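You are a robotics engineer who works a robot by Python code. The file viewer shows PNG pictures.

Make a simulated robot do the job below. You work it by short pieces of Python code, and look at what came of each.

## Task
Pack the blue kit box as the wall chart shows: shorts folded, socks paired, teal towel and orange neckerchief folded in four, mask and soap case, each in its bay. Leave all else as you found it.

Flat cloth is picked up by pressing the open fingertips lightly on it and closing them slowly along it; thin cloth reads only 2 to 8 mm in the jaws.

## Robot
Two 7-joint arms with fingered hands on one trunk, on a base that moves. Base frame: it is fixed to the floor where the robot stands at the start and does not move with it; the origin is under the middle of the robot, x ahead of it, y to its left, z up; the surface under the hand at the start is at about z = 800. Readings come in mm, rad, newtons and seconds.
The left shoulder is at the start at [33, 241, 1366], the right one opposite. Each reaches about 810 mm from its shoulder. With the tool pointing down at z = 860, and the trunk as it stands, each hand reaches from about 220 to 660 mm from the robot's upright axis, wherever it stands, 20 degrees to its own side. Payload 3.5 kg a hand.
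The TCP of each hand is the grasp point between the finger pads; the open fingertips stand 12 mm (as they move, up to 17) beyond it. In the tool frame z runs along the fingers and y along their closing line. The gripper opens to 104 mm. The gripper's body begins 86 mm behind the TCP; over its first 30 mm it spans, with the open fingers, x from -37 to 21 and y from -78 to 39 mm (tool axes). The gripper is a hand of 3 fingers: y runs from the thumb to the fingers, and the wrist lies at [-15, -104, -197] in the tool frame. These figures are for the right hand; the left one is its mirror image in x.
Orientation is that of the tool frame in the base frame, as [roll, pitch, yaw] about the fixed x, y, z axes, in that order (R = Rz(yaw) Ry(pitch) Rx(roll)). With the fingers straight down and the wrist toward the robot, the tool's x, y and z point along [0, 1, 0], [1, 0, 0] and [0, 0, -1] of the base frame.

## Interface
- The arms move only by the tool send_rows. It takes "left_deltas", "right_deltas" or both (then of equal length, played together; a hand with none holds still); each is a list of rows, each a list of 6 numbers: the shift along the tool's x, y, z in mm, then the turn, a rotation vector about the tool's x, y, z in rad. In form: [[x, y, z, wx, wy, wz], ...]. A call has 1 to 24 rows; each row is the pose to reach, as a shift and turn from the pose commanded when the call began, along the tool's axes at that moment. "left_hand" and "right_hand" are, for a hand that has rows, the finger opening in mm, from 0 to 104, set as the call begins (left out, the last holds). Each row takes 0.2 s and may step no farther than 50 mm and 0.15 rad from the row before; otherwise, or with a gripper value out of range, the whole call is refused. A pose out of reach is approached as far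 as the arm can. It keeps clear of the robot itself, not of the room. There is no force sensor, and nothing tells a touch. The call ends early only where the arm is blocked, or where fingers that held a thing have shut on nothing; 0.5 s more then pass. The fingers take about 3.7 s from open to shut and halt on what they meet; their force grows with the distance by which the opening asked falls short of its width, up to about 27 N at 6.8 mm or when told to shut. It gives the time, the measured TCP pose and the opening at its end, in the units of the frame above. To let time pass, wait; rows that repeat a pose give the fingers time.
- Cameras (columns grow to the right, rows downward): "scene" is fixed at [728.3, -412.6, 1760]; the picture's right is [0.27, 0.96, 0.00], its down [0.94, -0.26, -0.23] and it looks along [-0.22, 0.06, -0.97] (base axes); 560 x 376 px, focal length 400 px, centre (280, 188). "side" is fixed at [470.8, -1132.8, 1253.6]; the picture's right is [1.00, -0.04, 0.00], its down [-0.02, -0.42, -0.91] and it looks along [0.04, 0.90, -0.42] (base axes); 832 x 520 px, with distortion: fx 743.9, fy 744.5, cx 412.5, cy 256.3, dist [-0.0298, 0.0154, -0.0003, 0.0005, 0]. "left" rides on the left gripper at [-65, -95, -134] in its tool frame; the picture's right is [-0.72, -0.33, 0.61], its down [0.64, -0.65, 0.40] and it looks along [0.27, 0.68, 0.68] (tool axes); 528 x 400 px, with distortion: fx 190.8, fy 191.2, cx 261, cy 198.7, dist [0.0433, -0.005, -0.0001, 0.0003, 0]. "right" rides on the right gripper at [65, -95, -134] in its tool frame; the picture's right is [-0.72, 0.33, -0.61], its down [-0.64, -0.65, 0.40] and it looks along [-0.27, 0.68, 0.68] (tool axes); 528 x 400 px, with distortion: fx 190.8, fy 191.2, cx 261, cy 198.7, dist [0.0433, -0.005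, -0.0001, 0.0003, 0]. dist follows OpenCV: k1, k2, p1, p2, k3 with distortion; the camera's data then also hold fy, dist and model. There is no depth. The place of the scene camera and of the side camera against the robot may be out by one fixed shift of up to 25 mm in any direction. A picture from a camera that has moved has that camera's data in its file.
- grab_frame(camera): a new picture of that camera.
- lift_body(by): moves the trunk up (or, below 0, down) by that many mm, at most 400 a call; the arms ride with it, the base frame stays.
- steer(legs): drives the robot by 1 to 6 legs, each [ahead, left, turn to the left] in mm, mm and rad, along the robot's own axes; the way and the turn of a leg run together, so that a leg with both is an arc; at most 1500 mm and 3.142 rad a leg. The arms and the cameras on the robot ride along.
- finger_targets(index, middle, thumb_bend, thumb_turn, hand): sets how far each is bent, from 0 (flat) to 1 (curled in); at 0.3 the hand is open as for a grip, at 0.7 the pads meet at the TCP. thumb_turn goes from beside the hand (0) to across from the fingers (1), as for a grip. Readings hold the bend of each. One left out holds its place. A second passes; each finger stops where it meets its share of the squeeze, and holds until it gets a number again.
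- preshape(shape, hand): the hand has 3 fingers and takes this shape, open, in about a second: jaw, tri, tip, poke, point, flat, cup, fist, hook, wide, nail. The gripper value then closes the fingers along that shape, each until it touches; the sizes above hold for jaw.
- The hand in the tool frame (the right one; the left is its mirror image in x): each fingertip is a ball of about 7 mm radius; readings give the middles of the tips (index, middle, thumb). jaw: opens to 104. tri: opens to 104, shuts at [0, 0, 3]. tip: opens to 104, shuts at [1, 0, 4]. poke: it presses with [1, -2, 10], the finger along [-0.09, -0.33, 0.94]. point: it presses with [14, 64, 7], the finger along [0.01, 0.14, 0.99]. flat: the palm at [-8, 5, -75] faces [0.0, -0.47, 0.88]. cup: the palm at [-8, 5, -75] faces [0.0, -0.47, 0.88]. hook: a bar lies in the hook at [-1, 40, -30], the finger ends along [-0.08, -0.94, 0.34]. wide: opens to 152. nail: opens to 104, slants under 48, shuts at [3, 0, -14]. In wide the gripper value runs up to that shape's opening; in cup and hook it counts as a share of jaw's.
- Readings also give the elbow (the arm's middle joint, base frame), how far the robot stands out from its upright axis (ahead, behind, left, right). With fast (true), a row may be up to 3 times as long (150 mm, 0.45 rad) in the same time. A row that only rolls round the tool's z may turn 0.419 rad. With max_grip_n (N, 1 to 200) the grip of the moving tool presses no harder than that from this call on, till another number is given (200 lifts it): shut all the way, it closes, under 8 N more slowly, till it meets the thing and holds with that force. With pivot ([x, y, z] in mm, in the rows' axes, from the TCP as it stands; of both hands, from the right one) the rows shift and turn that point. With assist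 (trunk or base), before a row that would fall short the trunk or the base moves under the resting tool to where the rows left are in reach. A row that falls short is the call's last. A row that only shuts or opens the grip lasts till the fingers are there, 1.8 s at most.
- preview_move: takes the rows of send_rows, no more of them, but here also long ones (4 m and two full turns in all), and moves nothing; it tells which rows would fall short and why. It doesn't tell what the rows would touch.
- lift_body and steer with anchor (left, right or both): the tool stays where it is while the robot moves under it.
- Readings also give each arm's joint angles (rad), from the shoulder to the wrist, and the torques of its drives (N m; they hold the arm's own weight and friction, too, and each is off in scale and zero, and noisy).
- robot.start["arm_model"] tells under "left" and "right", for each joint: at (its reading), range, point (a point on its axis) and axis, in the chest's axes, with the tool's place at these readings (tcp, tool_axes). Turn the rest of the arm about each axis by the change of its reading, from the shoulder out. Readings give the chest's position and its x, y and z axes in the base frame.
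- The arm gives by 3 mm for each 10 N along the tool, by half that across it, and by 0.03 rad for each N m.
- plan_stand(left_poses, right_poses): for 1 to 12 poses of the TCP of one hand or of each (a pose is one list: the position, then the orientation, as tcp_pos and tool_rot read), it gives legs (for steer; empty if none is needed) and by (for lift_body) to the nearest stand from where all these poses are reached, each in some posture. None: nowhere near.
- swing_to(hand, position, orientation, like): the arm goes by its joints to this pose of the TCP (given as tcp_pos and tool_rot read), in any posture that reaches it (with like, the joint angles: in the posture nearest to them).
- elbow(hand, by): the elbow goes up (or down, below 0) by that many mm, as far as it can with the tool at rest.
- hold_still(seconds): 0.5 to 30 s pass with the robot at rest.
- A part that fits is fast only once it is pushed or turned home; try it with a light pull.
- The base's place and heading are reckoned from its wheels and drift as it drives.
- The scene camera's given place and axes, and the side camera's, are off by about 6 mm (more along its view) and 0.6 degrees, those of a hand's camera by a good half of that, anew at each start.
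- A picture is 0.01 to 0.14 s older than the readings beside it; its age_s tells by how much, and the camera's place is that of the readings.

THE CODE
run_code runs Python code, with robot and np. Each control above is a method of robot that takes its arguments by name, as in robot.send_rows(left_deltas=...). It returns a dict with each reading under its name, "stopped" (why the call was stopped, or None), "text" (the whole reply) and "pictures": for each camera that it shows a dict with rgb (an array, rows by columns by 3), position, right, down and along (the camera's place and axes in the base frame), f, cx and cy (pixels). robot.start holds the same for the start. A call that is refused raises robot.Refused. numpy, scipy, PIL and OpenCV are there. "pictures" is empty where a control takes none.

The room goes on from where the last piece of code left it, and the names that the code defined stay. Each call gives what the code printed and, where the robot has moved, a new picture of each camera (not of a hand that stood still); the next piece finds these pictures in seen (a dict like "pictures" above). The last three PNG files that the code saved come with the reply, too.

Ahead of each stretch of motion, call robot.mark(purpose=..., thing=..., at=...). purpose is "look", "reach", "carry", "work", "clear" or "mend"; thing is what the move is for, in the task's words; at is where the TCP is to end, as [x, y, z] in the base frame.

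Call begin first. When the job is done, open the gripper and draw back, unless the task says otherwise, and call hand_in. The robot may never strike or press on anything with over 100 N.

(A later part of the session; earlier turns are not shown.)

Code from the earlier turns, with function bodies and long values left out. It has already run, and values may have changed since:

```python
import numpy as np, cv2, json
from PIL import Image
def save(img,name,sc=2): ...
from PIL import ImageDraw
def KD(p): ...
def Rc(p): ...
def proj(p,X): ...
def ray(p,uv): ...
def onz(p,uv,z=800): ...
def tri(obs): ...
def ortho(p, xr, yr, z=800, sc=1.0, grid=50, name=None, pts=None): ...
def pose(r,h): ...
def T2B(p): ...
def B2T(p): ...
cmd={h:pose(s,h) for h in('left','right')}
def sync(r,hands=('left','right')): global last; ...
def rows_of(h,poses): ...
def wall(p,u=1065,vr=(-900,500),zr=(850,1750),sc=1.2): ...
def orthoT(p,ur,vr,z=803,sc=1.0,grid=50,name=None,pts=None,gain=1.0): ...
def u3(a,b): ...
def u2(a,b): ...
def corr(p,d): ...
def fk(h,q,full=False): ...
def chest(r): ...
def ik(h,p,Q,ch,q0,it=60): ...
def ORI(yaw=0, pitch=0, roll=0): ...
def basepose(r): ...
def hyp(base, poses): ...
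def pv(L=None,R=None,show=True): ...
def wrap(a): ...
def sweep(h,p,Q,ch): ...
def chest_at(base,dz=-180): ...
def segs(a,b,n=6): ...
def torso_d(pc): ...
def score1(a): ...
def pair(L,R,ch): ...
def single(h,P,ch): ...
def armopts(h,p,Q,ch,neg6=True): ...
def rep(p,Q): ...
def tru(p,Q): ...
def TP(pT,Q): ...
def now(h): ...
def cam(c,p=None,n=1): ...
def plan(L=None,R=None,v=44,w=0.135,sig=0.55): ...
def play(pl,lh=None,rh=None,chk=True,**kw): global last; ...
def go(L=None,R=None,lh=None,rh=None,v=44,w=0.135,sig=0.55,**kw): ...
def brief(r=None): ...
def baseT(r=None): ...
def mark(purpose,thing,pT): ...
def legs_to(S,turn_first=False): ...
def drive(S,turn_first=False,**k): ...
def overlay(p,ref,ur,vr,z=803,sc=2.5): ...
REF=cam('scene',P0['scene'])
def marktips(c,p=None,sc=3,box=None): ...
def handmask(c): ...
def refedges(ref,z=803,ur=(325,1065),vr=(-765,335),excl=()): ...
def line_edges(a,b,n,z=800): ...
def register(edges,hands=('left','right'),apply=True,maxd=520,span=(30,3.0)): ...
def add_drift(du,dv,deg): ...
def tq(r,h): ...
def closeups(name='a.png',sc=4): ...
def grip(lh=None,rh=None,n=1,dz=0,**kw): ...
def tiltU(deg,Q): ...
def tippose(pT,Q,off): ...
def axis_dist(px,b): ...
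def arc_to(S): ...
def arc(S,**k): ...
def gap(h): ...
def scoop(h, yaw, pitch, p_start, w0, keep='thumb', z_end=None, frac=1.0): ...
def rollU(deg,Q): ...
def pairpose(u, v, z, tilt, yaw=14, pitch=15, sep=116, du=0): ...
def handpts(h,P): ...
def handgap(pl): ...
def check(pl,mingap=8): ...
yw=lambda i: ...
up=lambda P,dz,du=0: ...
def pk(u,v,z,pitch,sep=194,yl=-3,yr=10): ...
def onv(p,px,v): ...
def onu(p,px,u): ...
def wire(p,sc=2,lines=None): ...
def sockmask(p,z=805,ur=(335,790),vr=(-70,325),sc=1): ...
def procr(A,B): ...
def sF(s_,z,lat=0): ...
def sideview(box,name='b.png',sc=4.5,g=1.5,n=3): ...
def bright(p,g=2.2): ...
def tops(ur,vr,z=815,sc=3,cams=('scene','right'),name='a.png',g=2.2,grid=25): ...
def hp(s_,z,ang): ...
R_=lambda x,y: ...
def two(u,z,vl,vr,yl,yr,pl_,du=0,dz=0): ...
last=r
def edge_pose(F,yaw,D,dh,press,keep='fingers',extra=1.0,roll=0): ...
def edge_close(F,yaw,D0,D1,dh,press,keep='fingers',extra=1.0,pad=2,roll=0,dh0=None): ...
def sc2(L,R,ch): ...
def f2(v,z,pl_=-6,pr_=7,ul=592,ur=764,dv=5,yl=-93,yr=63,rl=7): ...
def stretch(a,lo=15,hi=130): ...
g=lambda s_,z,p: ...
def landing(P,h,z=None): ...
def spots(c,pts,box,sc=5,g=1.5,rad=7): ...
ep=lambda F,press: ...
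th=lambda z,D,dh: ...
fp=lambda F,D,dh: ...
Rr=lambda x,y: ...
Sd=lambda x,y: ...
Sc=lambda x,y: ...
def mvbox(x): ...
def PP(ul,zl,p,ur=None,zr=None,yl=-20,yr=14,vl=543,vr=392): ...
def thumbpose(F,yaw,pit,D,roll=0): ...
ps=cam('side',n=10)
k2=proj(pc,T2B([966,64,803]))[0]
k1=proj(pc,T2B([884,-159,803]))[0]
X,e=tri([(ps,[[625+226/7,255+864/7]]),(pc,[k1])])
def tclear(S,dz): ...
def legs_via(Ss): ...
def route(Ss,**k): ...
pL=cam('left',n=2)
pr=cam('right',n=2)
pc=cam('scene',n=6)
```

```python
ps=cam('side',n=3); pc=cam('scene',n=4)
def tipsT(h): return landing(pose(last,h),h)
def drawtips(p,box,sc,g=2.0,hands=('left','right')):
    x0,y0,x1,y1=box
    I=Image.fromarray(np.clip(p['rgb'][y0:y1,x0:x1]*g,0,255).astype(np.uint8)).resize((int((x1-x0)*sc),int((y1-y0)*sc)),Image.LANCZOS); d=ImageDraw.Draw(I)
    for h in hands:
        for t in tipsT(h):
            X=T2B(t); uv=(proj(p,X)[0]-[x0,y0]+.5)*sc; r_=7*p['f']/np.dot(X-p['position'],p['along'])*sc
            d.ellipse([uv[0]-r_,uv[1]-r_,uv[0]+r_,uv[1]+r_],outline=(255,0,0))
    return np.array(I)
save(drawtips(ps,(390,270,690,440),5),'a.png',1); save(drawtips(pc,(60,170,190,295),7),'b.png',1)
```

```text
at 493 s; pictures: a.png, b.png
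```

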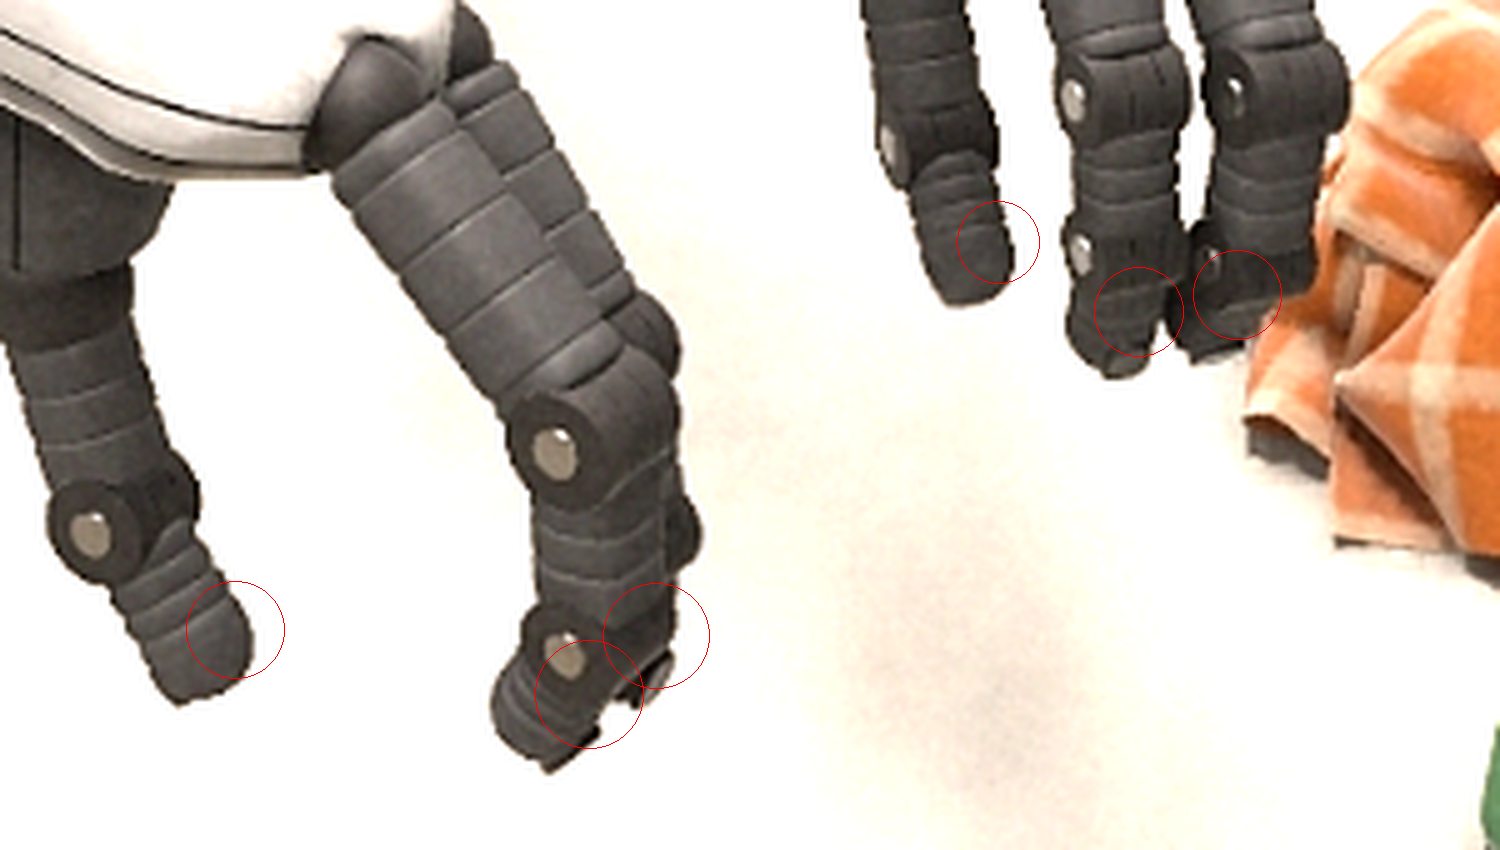

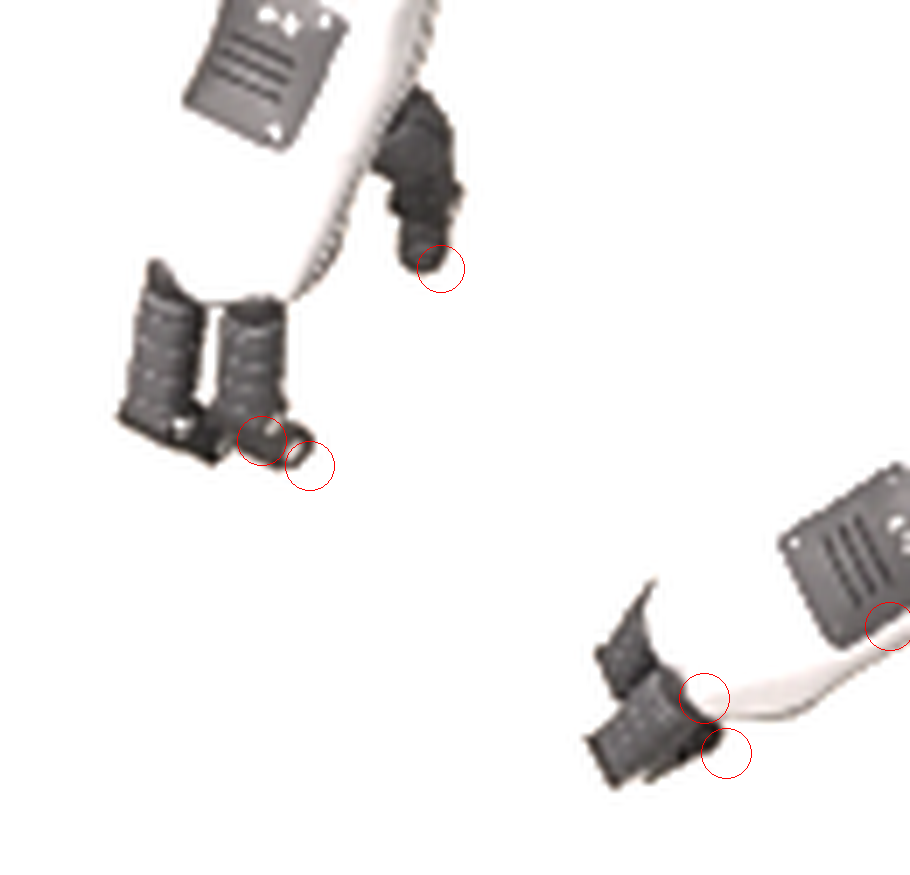

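```python
add_drift(-1.5,1,-0.7); print(baseT().round(1))
Lw=[TP([880,-100,940],ORI(-28,16)),TP([925,35,900],ORI(-5,10)),TP([942,50,858],ORI(0,5))]
Rw=[TP([730,-400,945],ORI(-12,16)),TP([700,-345,945],ORI(-5,10)),TP([690,-330,945],ORI(0,8))]
pl=plan(L=Lw,R=Rw,v=[42,36,18]); print(handgap(pl).round(),check(pl))
mark('reach','orange neckerchief',[950,48,814])
play(pl,lh=42,rh=40); brief()
pL=cam('left',n=3)
save(np.clip(pL['rgb'][100:400,200:528]*1.3,0,255).astype(np.uint8),'a.png',4)
Image.fromarray(overlay(bright(pL,1.2),REF,(840,1040),(-180,120),808,4)).save('b.png')
```

```text
[127.5 -97.4 -29.4]
[ 80. 100. 125. 149. 174. 198. 218. 238. 260. 282. 290. 293. 295. 297.] True
t 496.5 stopped None
  left T [942.4  50.8 858. ] w 41.9 err [0.4 0.8 0. ] 0.002 tipz [849.1 849.4 845.1] q [ 0.92  0.78 -0.47  1.06  0.52 -1.01  0.53] elbow [ 560.  167. 1037.]
  right T [ 690.2 -329.4  945.9] w 40.3 err [0.2 0.6 0.9] 0.006 tipz [939.  938.  931.8] q [ 1.5   0.13 -1.43  1.35  0.79 -1.04  0.82] elbow [ 325. -498. 1117.]
  base [127.6 -97.7 -29.4] chest z 1182.1
at 497 s; pictures: scene, right, left, side, a.png, b.png
```

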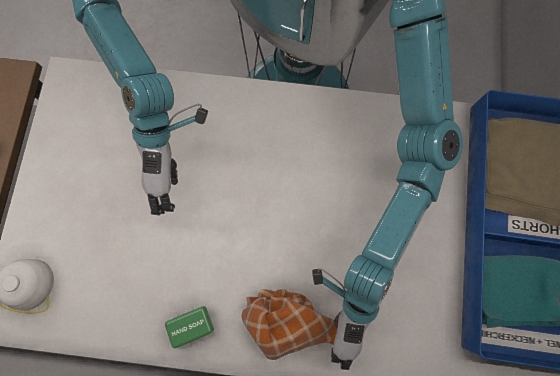

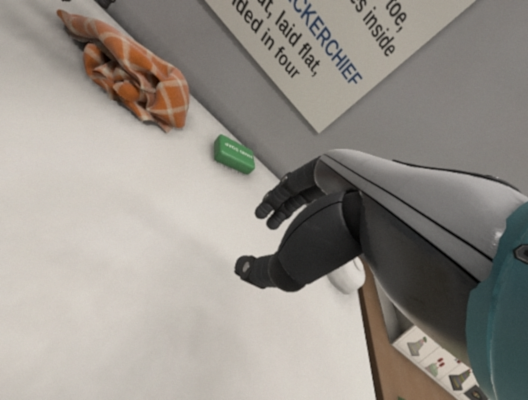

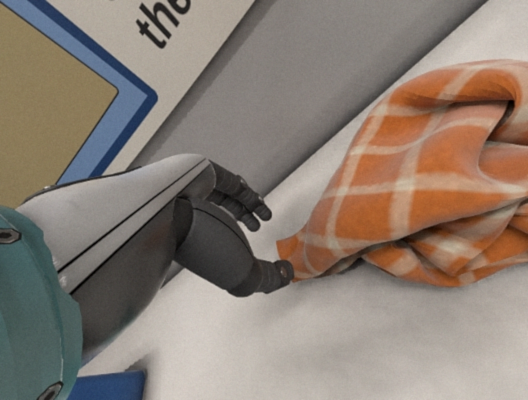

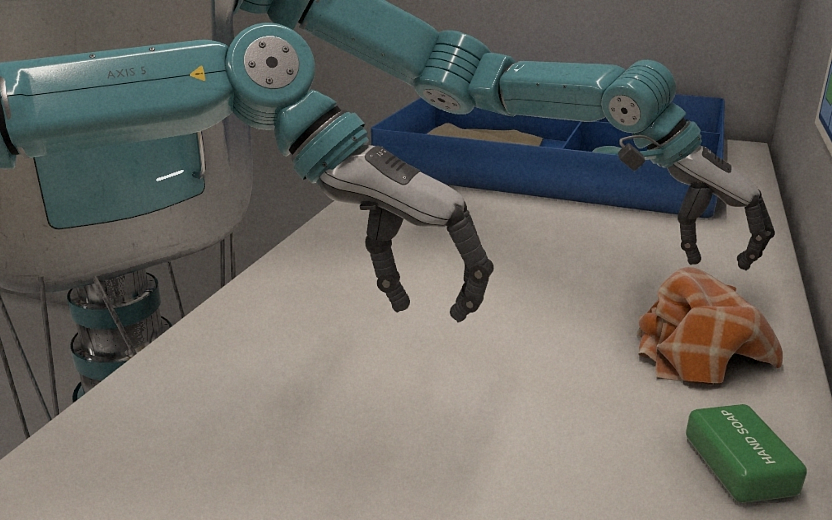

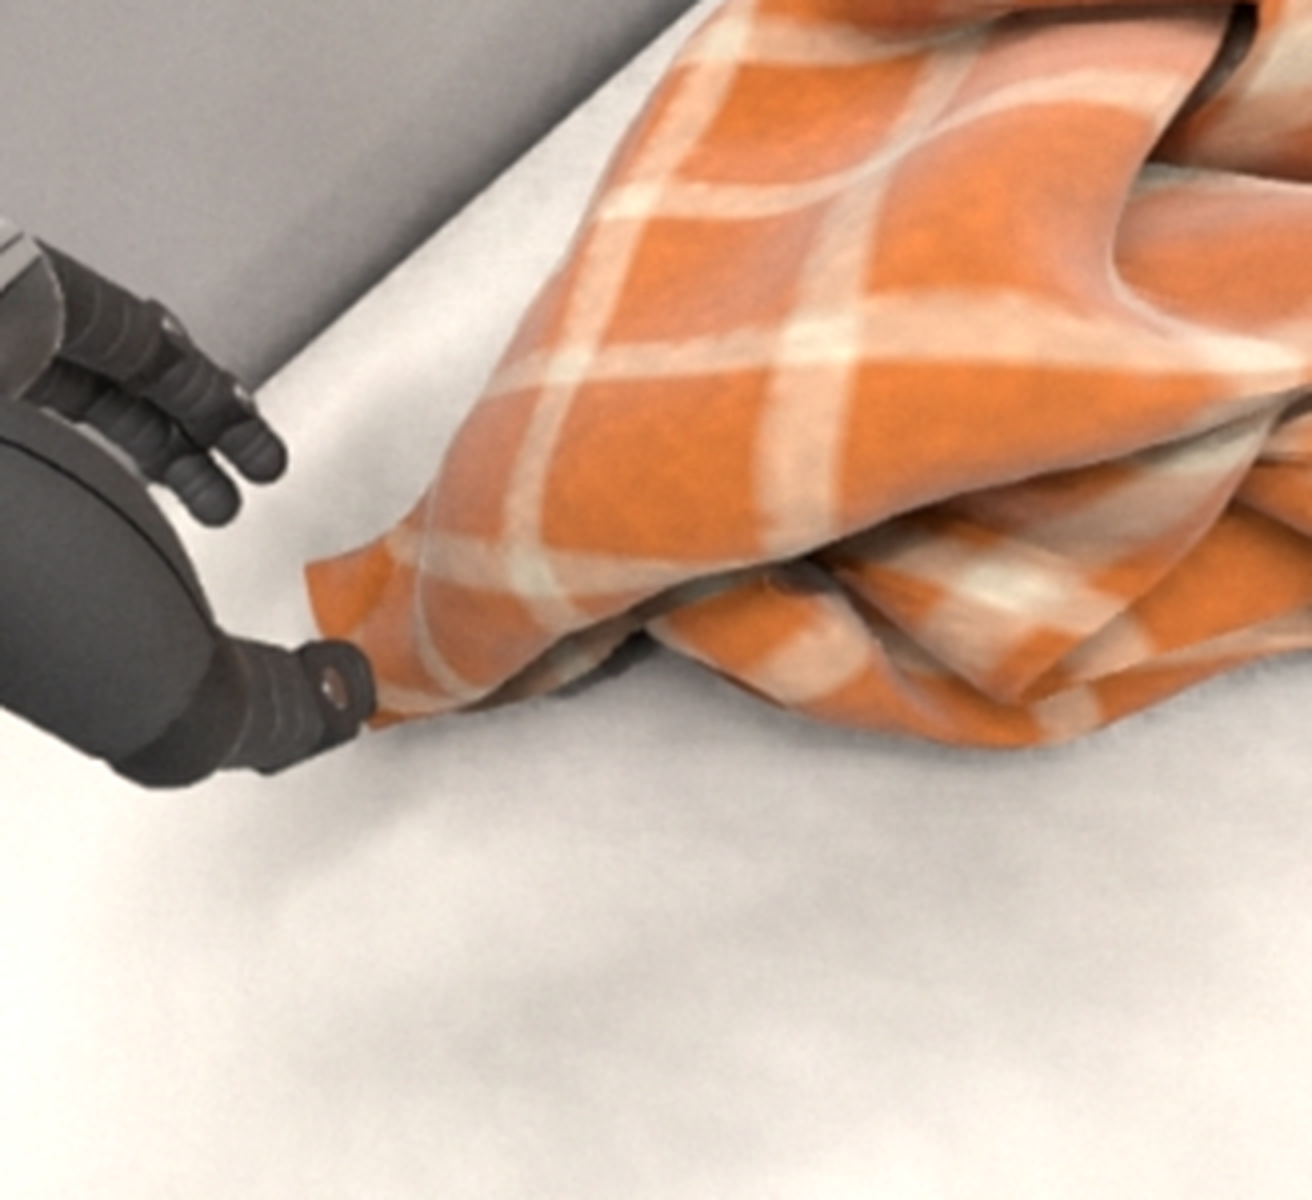

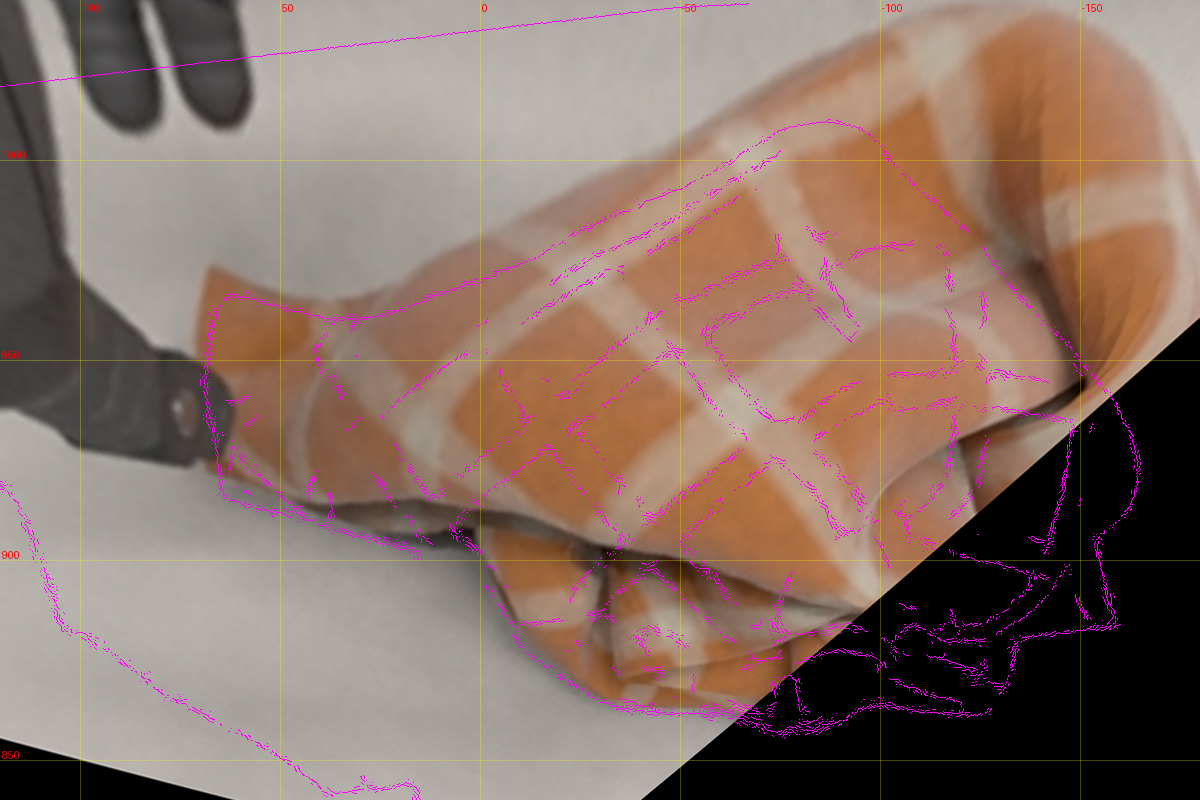

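```python
FL=[937,48,811.5]
a=edge_pose(FL,12,56,-2.8,3.2,keep='thumb',extra=-1.0); print(landing(a,'left').round())
cl=edge_close(FL,12,56,18,-2.8,3.2,keep='thumb',extra=-1.0,pad=3)
go(L=[up(a,16),a],v=[16,9])
play({'left':cl},lh=0,chk=False); brief(); print(gap('left'),last['left_fingertips'])
pL=cam('left',n=3); save(np.clip(pL['rgb'][140:340,190:420]*1.4,0,255).astype(np.uint8),'a.png',5)
```

```text
[[992.  54. 803.]
 [989.  70. 803.]
 [936.  48. 808.]]
PREVIEW: left hand would fall short: row 5, 6 (row 5: the arm is stretched; short by 9.0 mm and 0.017 rad; the last pose is in reach with the trunk moved by -100.0 mm; with assist the robot looks for a place from which the rows are in reach)
Traceback (most recent call last):
  File "code205", line 4, in <module>
    go(L=[up(a,16),a],v=[16,9])
    ~~^^^^^^^^^^^^^^^^^^^^^^^^^
  File "code15", line 56, in go
    def go(L=None,R=None,lh=None,rh=None,v=44,w=0.135,sig=0.55,**kw): return play(plan(L,R,v,w,sig),lh,rh,**kw)
                                                                             ~~~~^^^^^^^^^^^^^^^^^^^^^^^^^^^^^^
  File "code15", line 43, in play
    if chk and not check(pl): raise RuntimeError('not in reach; nothing moved')
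                              ^^^^^^^^^^^^^^^^^^^^^^^^^^^^^^^^^^^^^^^^^^^^^^^^^
RuntimeError: not in reach; nothing moved
at 497 s; pictures: scene, side
```

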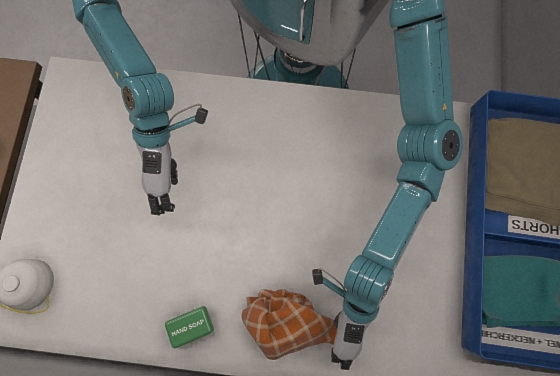

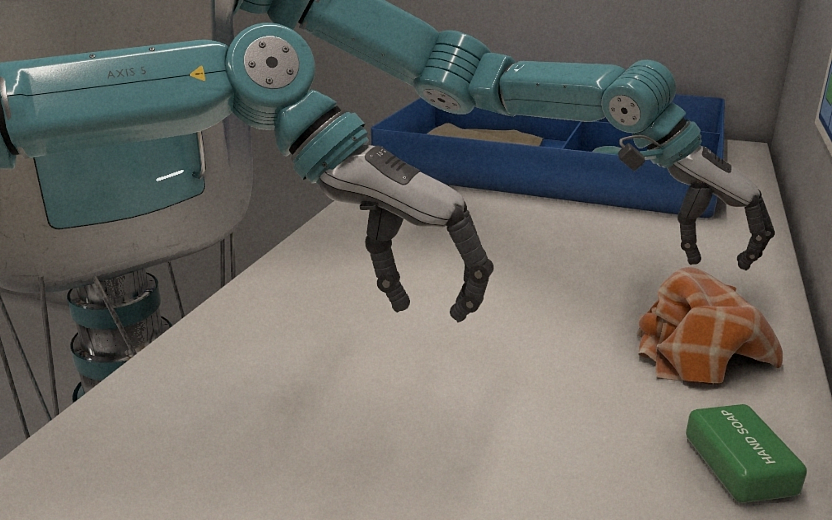

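```python
go(L=[up(a,62)],v=14)
r=robot.lift_body(by=-45); sync(r); brief()
print(check({'left':[a]+cl}))
go(L=[a],v=8)
play({'left':cl},lh=0,chk=False); brief(); print(gap('left'),last['left_fingertips'])
pL=cam('left',n=3); save(np.clip(pL['rgb'][140:340,190:420]*1.4,0,255).astype(np.uint8),'a.png',5)
```

```text
t 498.9 stopped None
  left T [964.8  54.8 828.5] w 41.9 err [0. 0. 0.] 0.0 tipz [815.4 815.6 820. ] q [ 1.16  0.58 -0.19  0.75  0.24 -1.2   0.45] elbow [ 598.   97. 1012.]
  right T [ 689.9 -329.3  902.3] w 40.3 err [0. 0. 0.] 0.0 tipz [895.5 894.5 888.1] q [ 1.2   0.02 -0.95  1.43  0.46 -1.3   0.52] elbow [ 325. -465.  987.]
  base [127.6 -97.7 -29.4] chest z 1137.6
True
t 502.7 stopped None
  left T [948.1  49.5 813.3] w 0.0 err [ 1.9 -0.4  3.6] 0.006 tipz [800.6 801.2 804.5] q [ 1.18  0.56 -0.19  0.68  0.27 -1.25  0.42] elbow [ 600.   91. 1016.]
  right T [ 689.6 -329.4  900.9] w 40.3 err [-0.4 -0.2 -1.4] 0.003 tipz [894.  893.1 886.7] q [ 1.2   0.02 -0.95  1.43  0.46 -1.3   0.53] elbow [ 325. -465.  987.]
  base [127.6 -97.7 -29.4] chest z 1137.5
[ 3.5  1.3 16.2 11. ] [[-6.2, 6.0, 4.8], [10.8, 0.8, 5.0], [0.2, -10.2, 3.6]]
at 503 s; pictures: scene, right, left, side, a.png
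```

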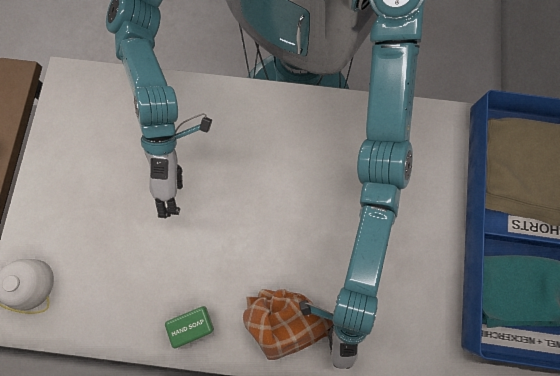

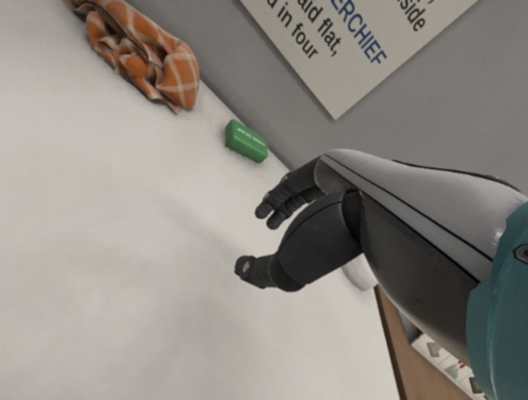

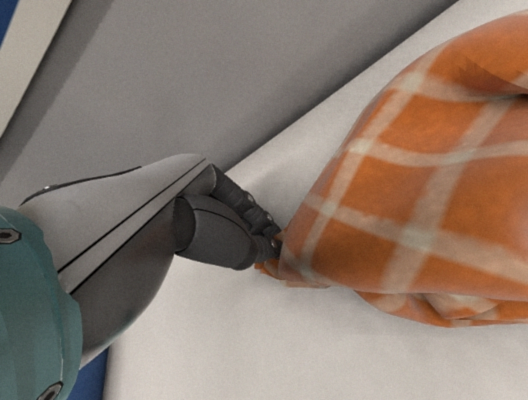

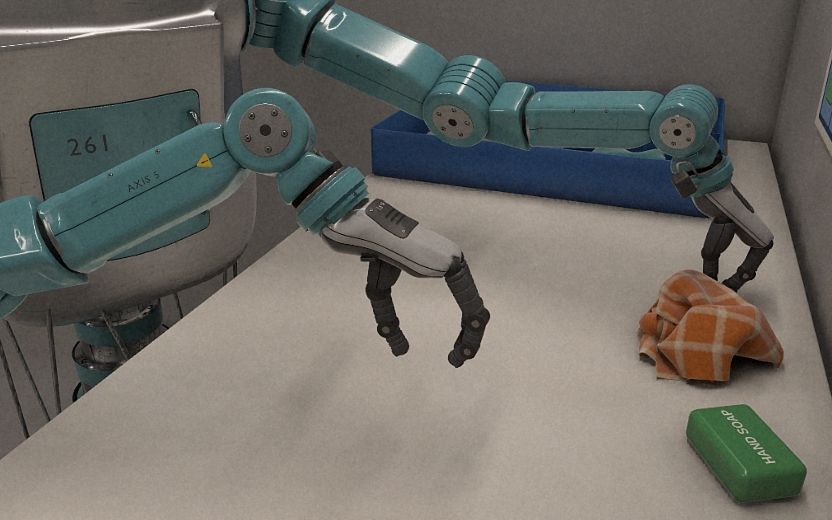

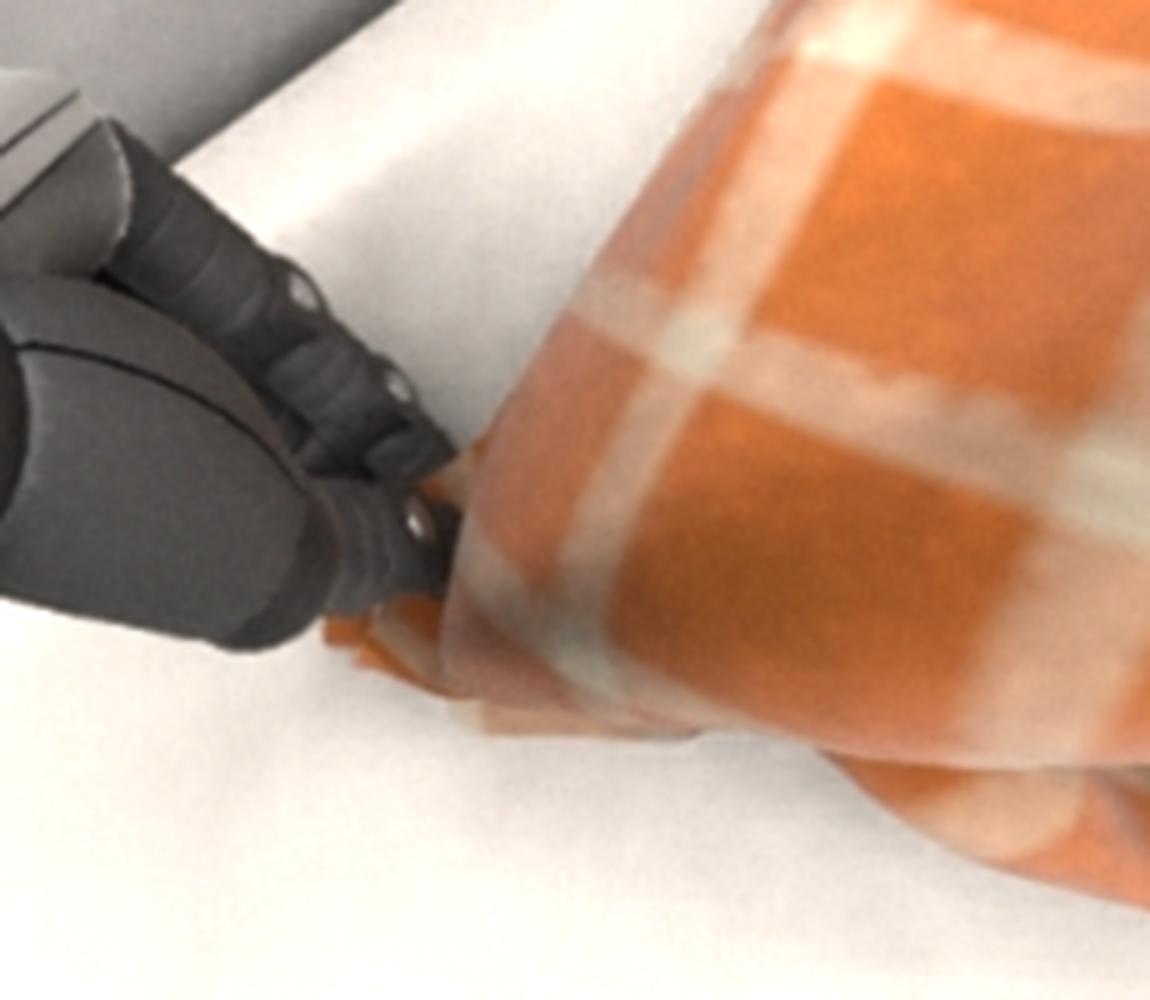

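```python
mark('carry','orange neckerchief',[780,70,1060])
go(L=[TP([935,52,860],ORI(8,0)),TP([860,60,970],ORI(0,12)),TP([780,70,1060],ORI(-10,22))],v=[14,26,28]); brief(); print(gap('left'))
tops((640,1040),(-230,170),z=805,sc=2.4,cams=('scene',),name='a.png',g=1.7)
sideview((520,40,800,400),'b.png',sc=3,g=1.7)
```

```text
t 506.7 stopped None
  left T [ 780.5   69.9 1058.9] w 0.0 err [ 0.5 -0.1 -1.1] 0.006 tipz [1049.7 1048.4 1045.6] q [ 0.54  0.89  0.4   2.24  0.66 -1.72  0.44] elbow [516. 237. 973.]
  right T [ 690.  -329.4  900.6] w 40.3 err [ 0.  -0.1 -1.7] 0.003 tipz [893.7 892.8 886.4] q [ 1.2   0.02 -0.95  1.43  0.46 -1.3   0.53] elbow [ 325. -465.  987.]
  base [127.6 -97.7 -29.4] chest z 1137.5
[ 0.6 -1.  13.6  7.6]
at 510 s; pictures: scene, left, side, a.png, b.png
```

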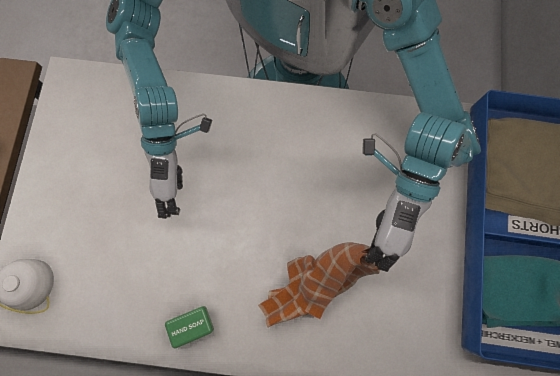

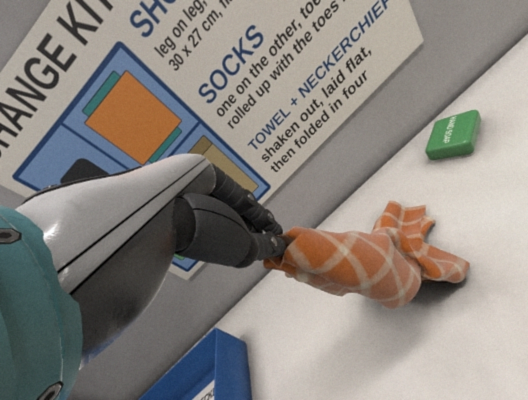

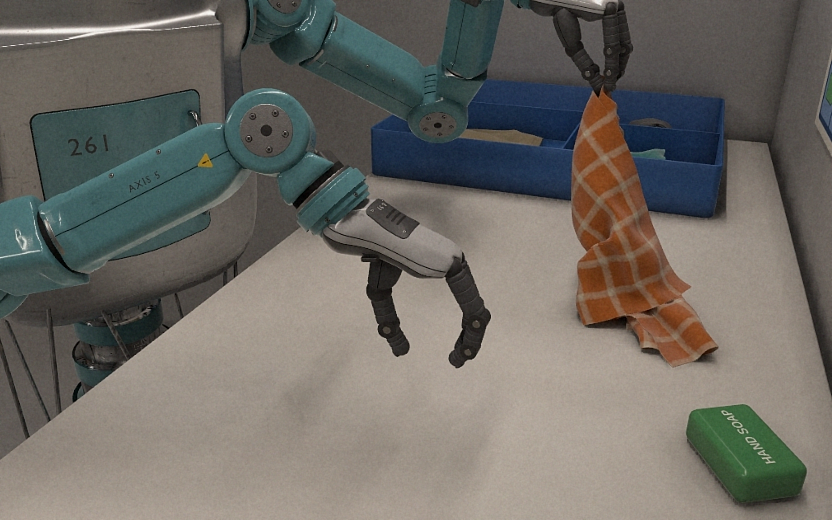

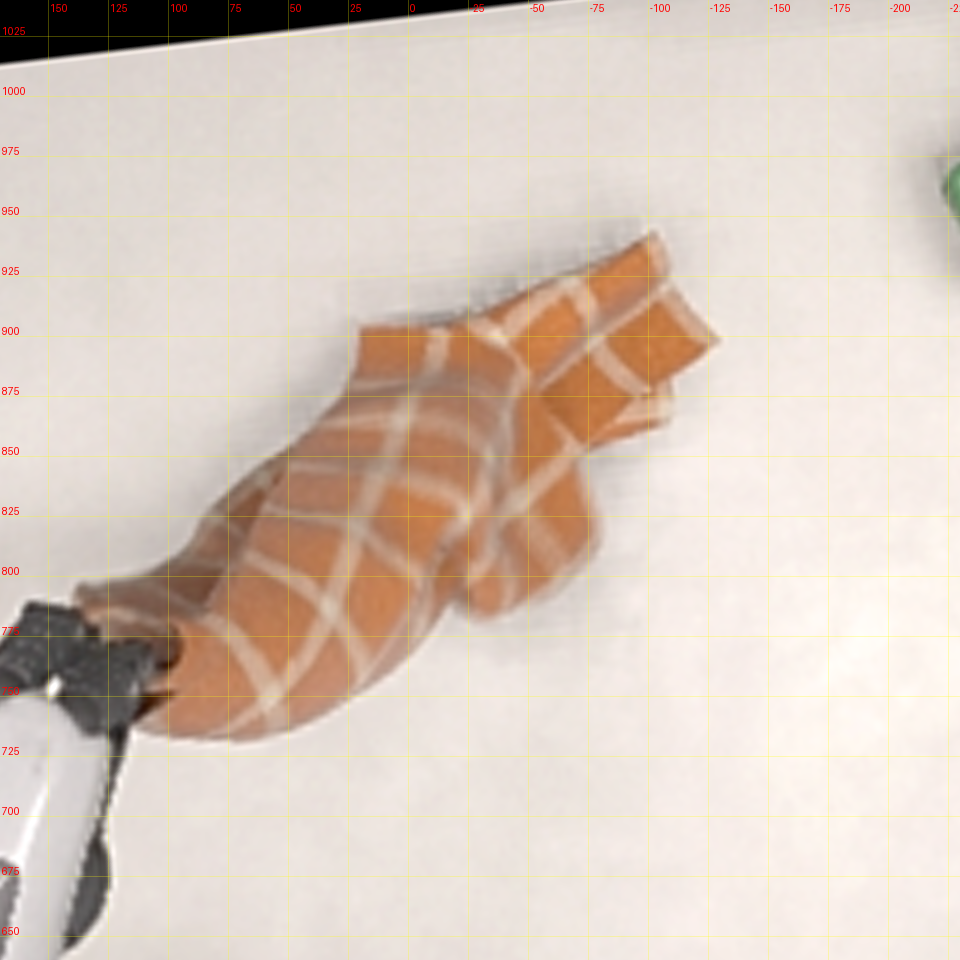

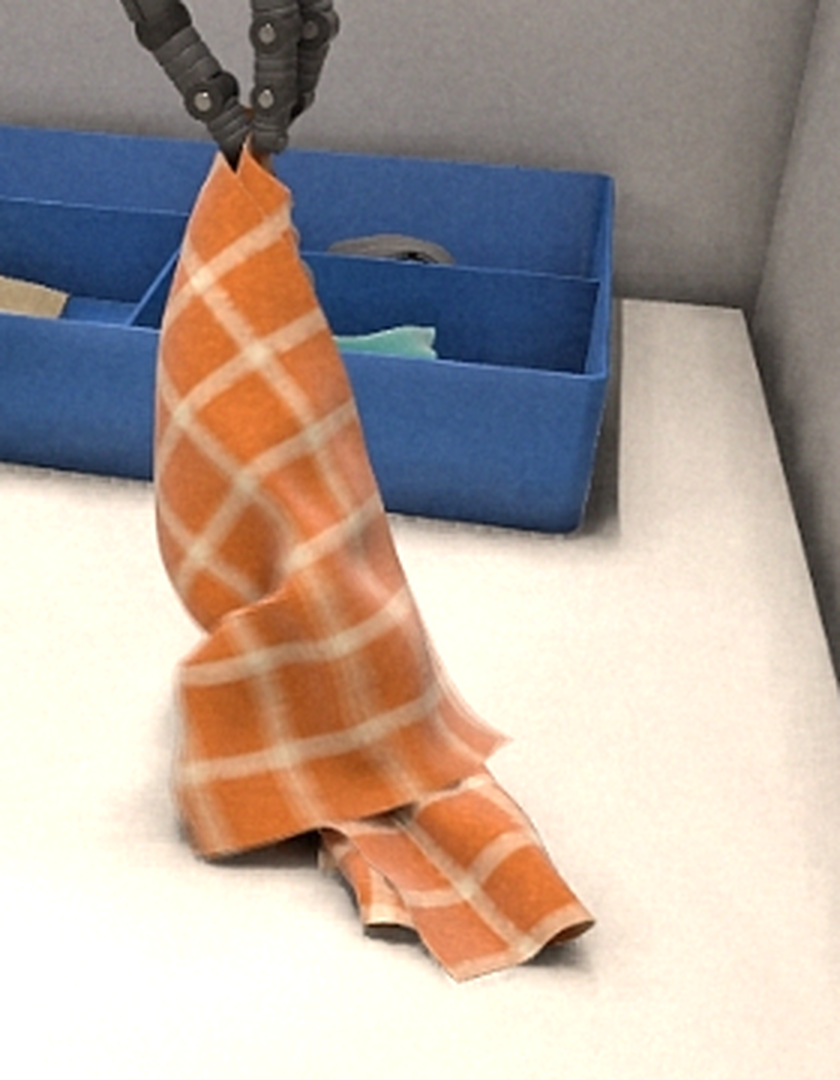

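```python
ps=cam('side',n=6); pc=cam('scene',n=6); pL=cam('left',n=4)
save(np.clip(ps['rgb'][60:380,555:735]*1.7,0,255).astype(np.uint8),'a.png',4.5)
save(np.clip(pc['rgb'][225:335,250:400]*1.8,0,255).astype(np.uint8),'b.png',9)
save(np.clip(pL['rgb'][180:330,240:490]*1.5,0,255).astype(np.uint8),'c.png',6)
X,e=tri([(ps,[[690,286.7]]),(pc,proj(pc,T2B([904,20,805])))]); print('K3',B2T(X).round(),e)
```

```text
K3 [906.  17. 827.] [3.2, 3.2]
at 511 s; pictures: a.png, b.png, c.png
```

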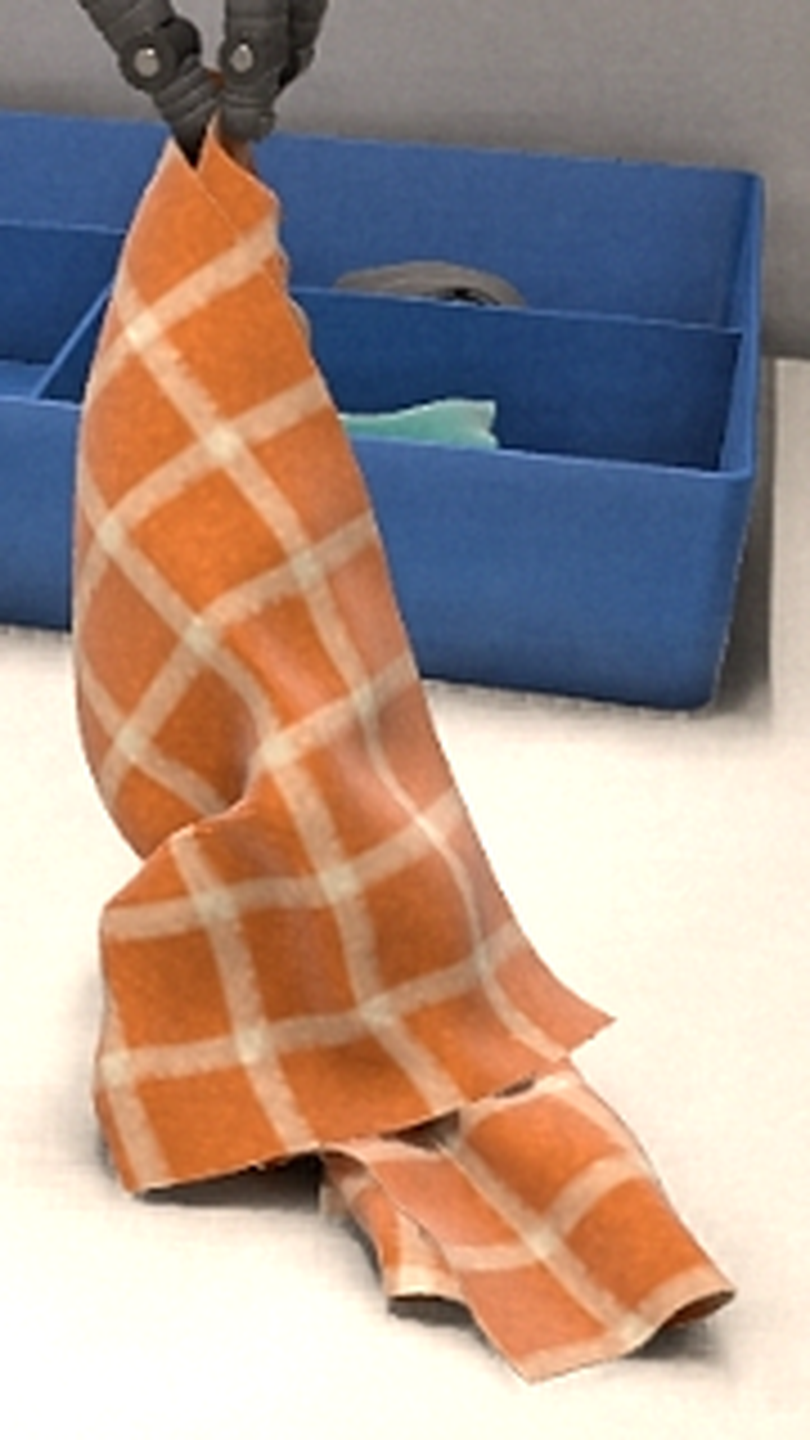

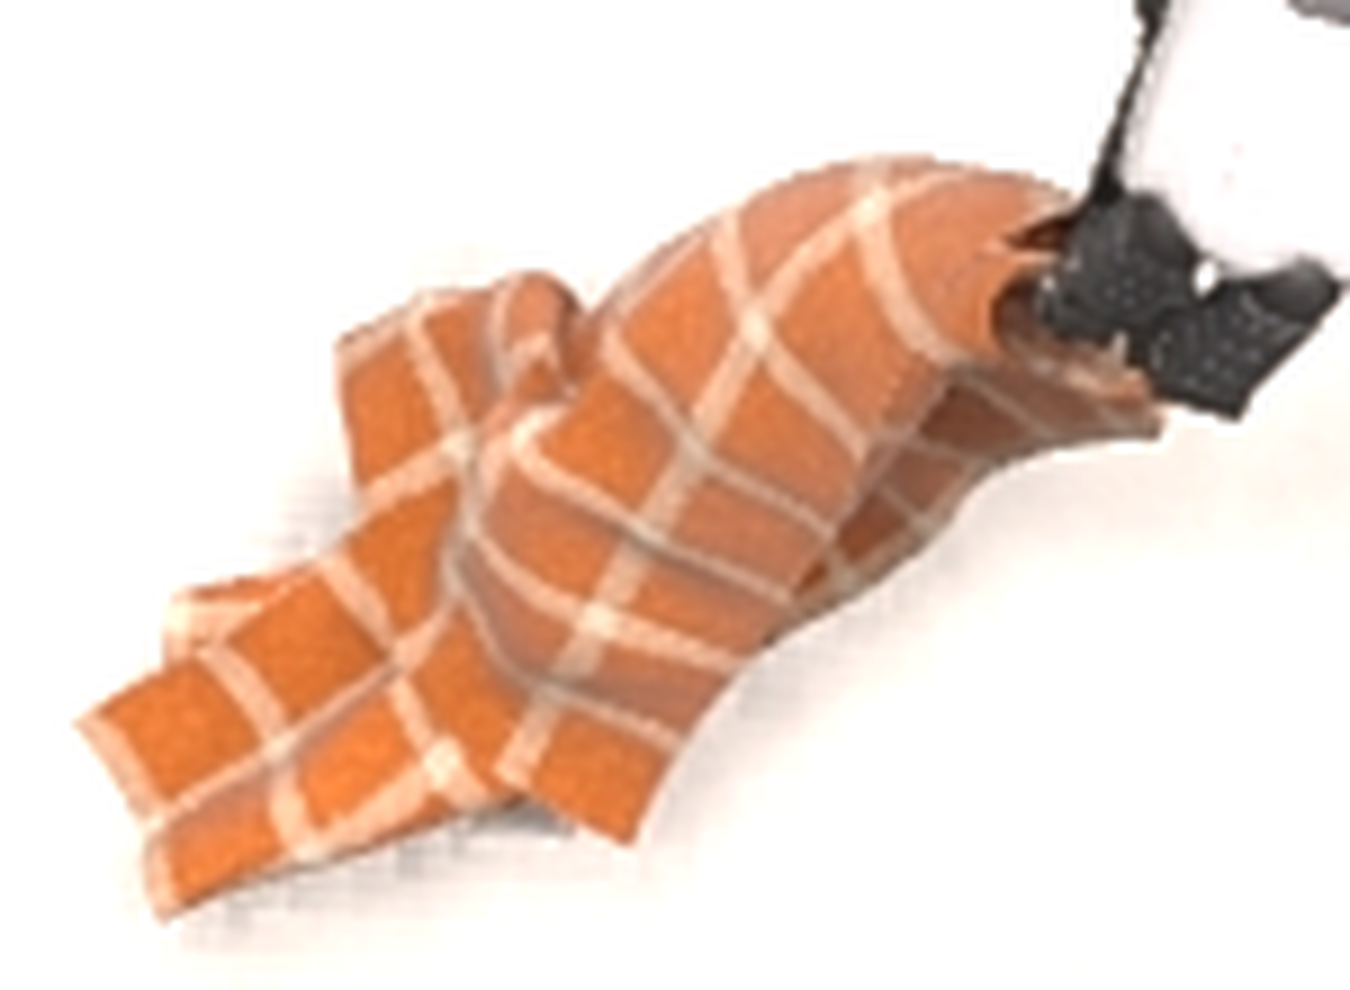

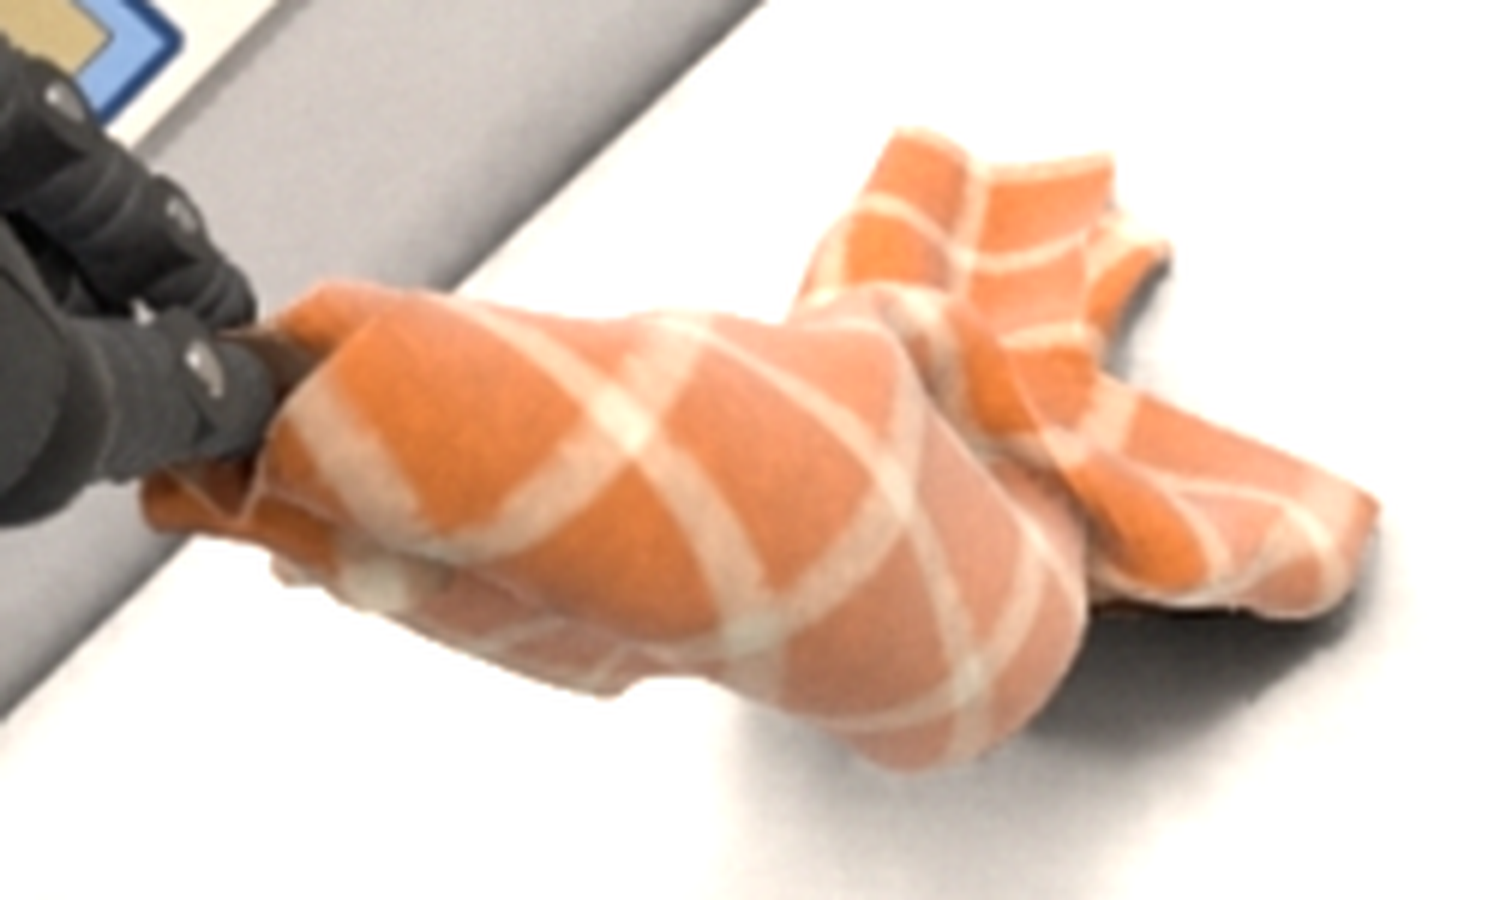

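```python
S=(142,90,0)
print(sc2(cmd['left'],cmd['right'],chest_at(S,-110)))
mark('reach','orange neckerchief',[740,60,812])
r=robot.lift_body(by=120,anchor='both'); sync(r); print(r['stopped']); brief()
r=route([(116,10,-10),S],anchor='both'); brief(); print(gap('left'))
ps=cam('side',n=2); pc=cam('scene',n=2)
save(drawtips(ps,(340,40,740,400),3,1.6),'a.png',1)
```

```text
(106, 106, 176, 276)
None
t 513.4 stopped None
  left T [ 781.2   69.3 1057.2] w 0.0 err [0. 0. 0.] 0.0 tipz [1047.1 1046.9 1043.8] q [ 0.19  0.67  0.34  2.14  0.41 -1.36  0.36] elbow [ 431.  232. 1027.]
  right T [ 690.1 -328.8  899.5] w 40.3 err [0. 0. 0.] 0.0 tipz [892.6 891.6 885.4] q [ 1.02 -0.04 -1.04  1.03  0.43 -0.9   0.46] elbow [ 290. -423. 1085.]
  base [127.6 -97.7 -29.4] chest z 1255.5
t 519.2 stopped None
  left T [ 781.3   56.7 1058.7] w 0.0 err [0. 0. 0.] 0.0 tipz [1048.6 1048.3 1045.3] q [ 0.92 -0.13 -0.62  1.42 -0.1  -1.26  0.52] elbow [ 434.  271. 1073.]
  right T [ 683.9 -340.6  900.8] w 40.3 err [0. 0. 0.] 0.0 tipz [893.9 893.  886.6] q [ 0.57  1.07 -0.66  1.59  0.79 -0.73  0.48] elbow [ 282. -410. 1125.]
  base [139.3  91.9  -0.8] chest z 1257.6
[ 0.1 -1.1 12.8  7. ]
at 519 s; pictures: scene, right, left, side, a.png
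```

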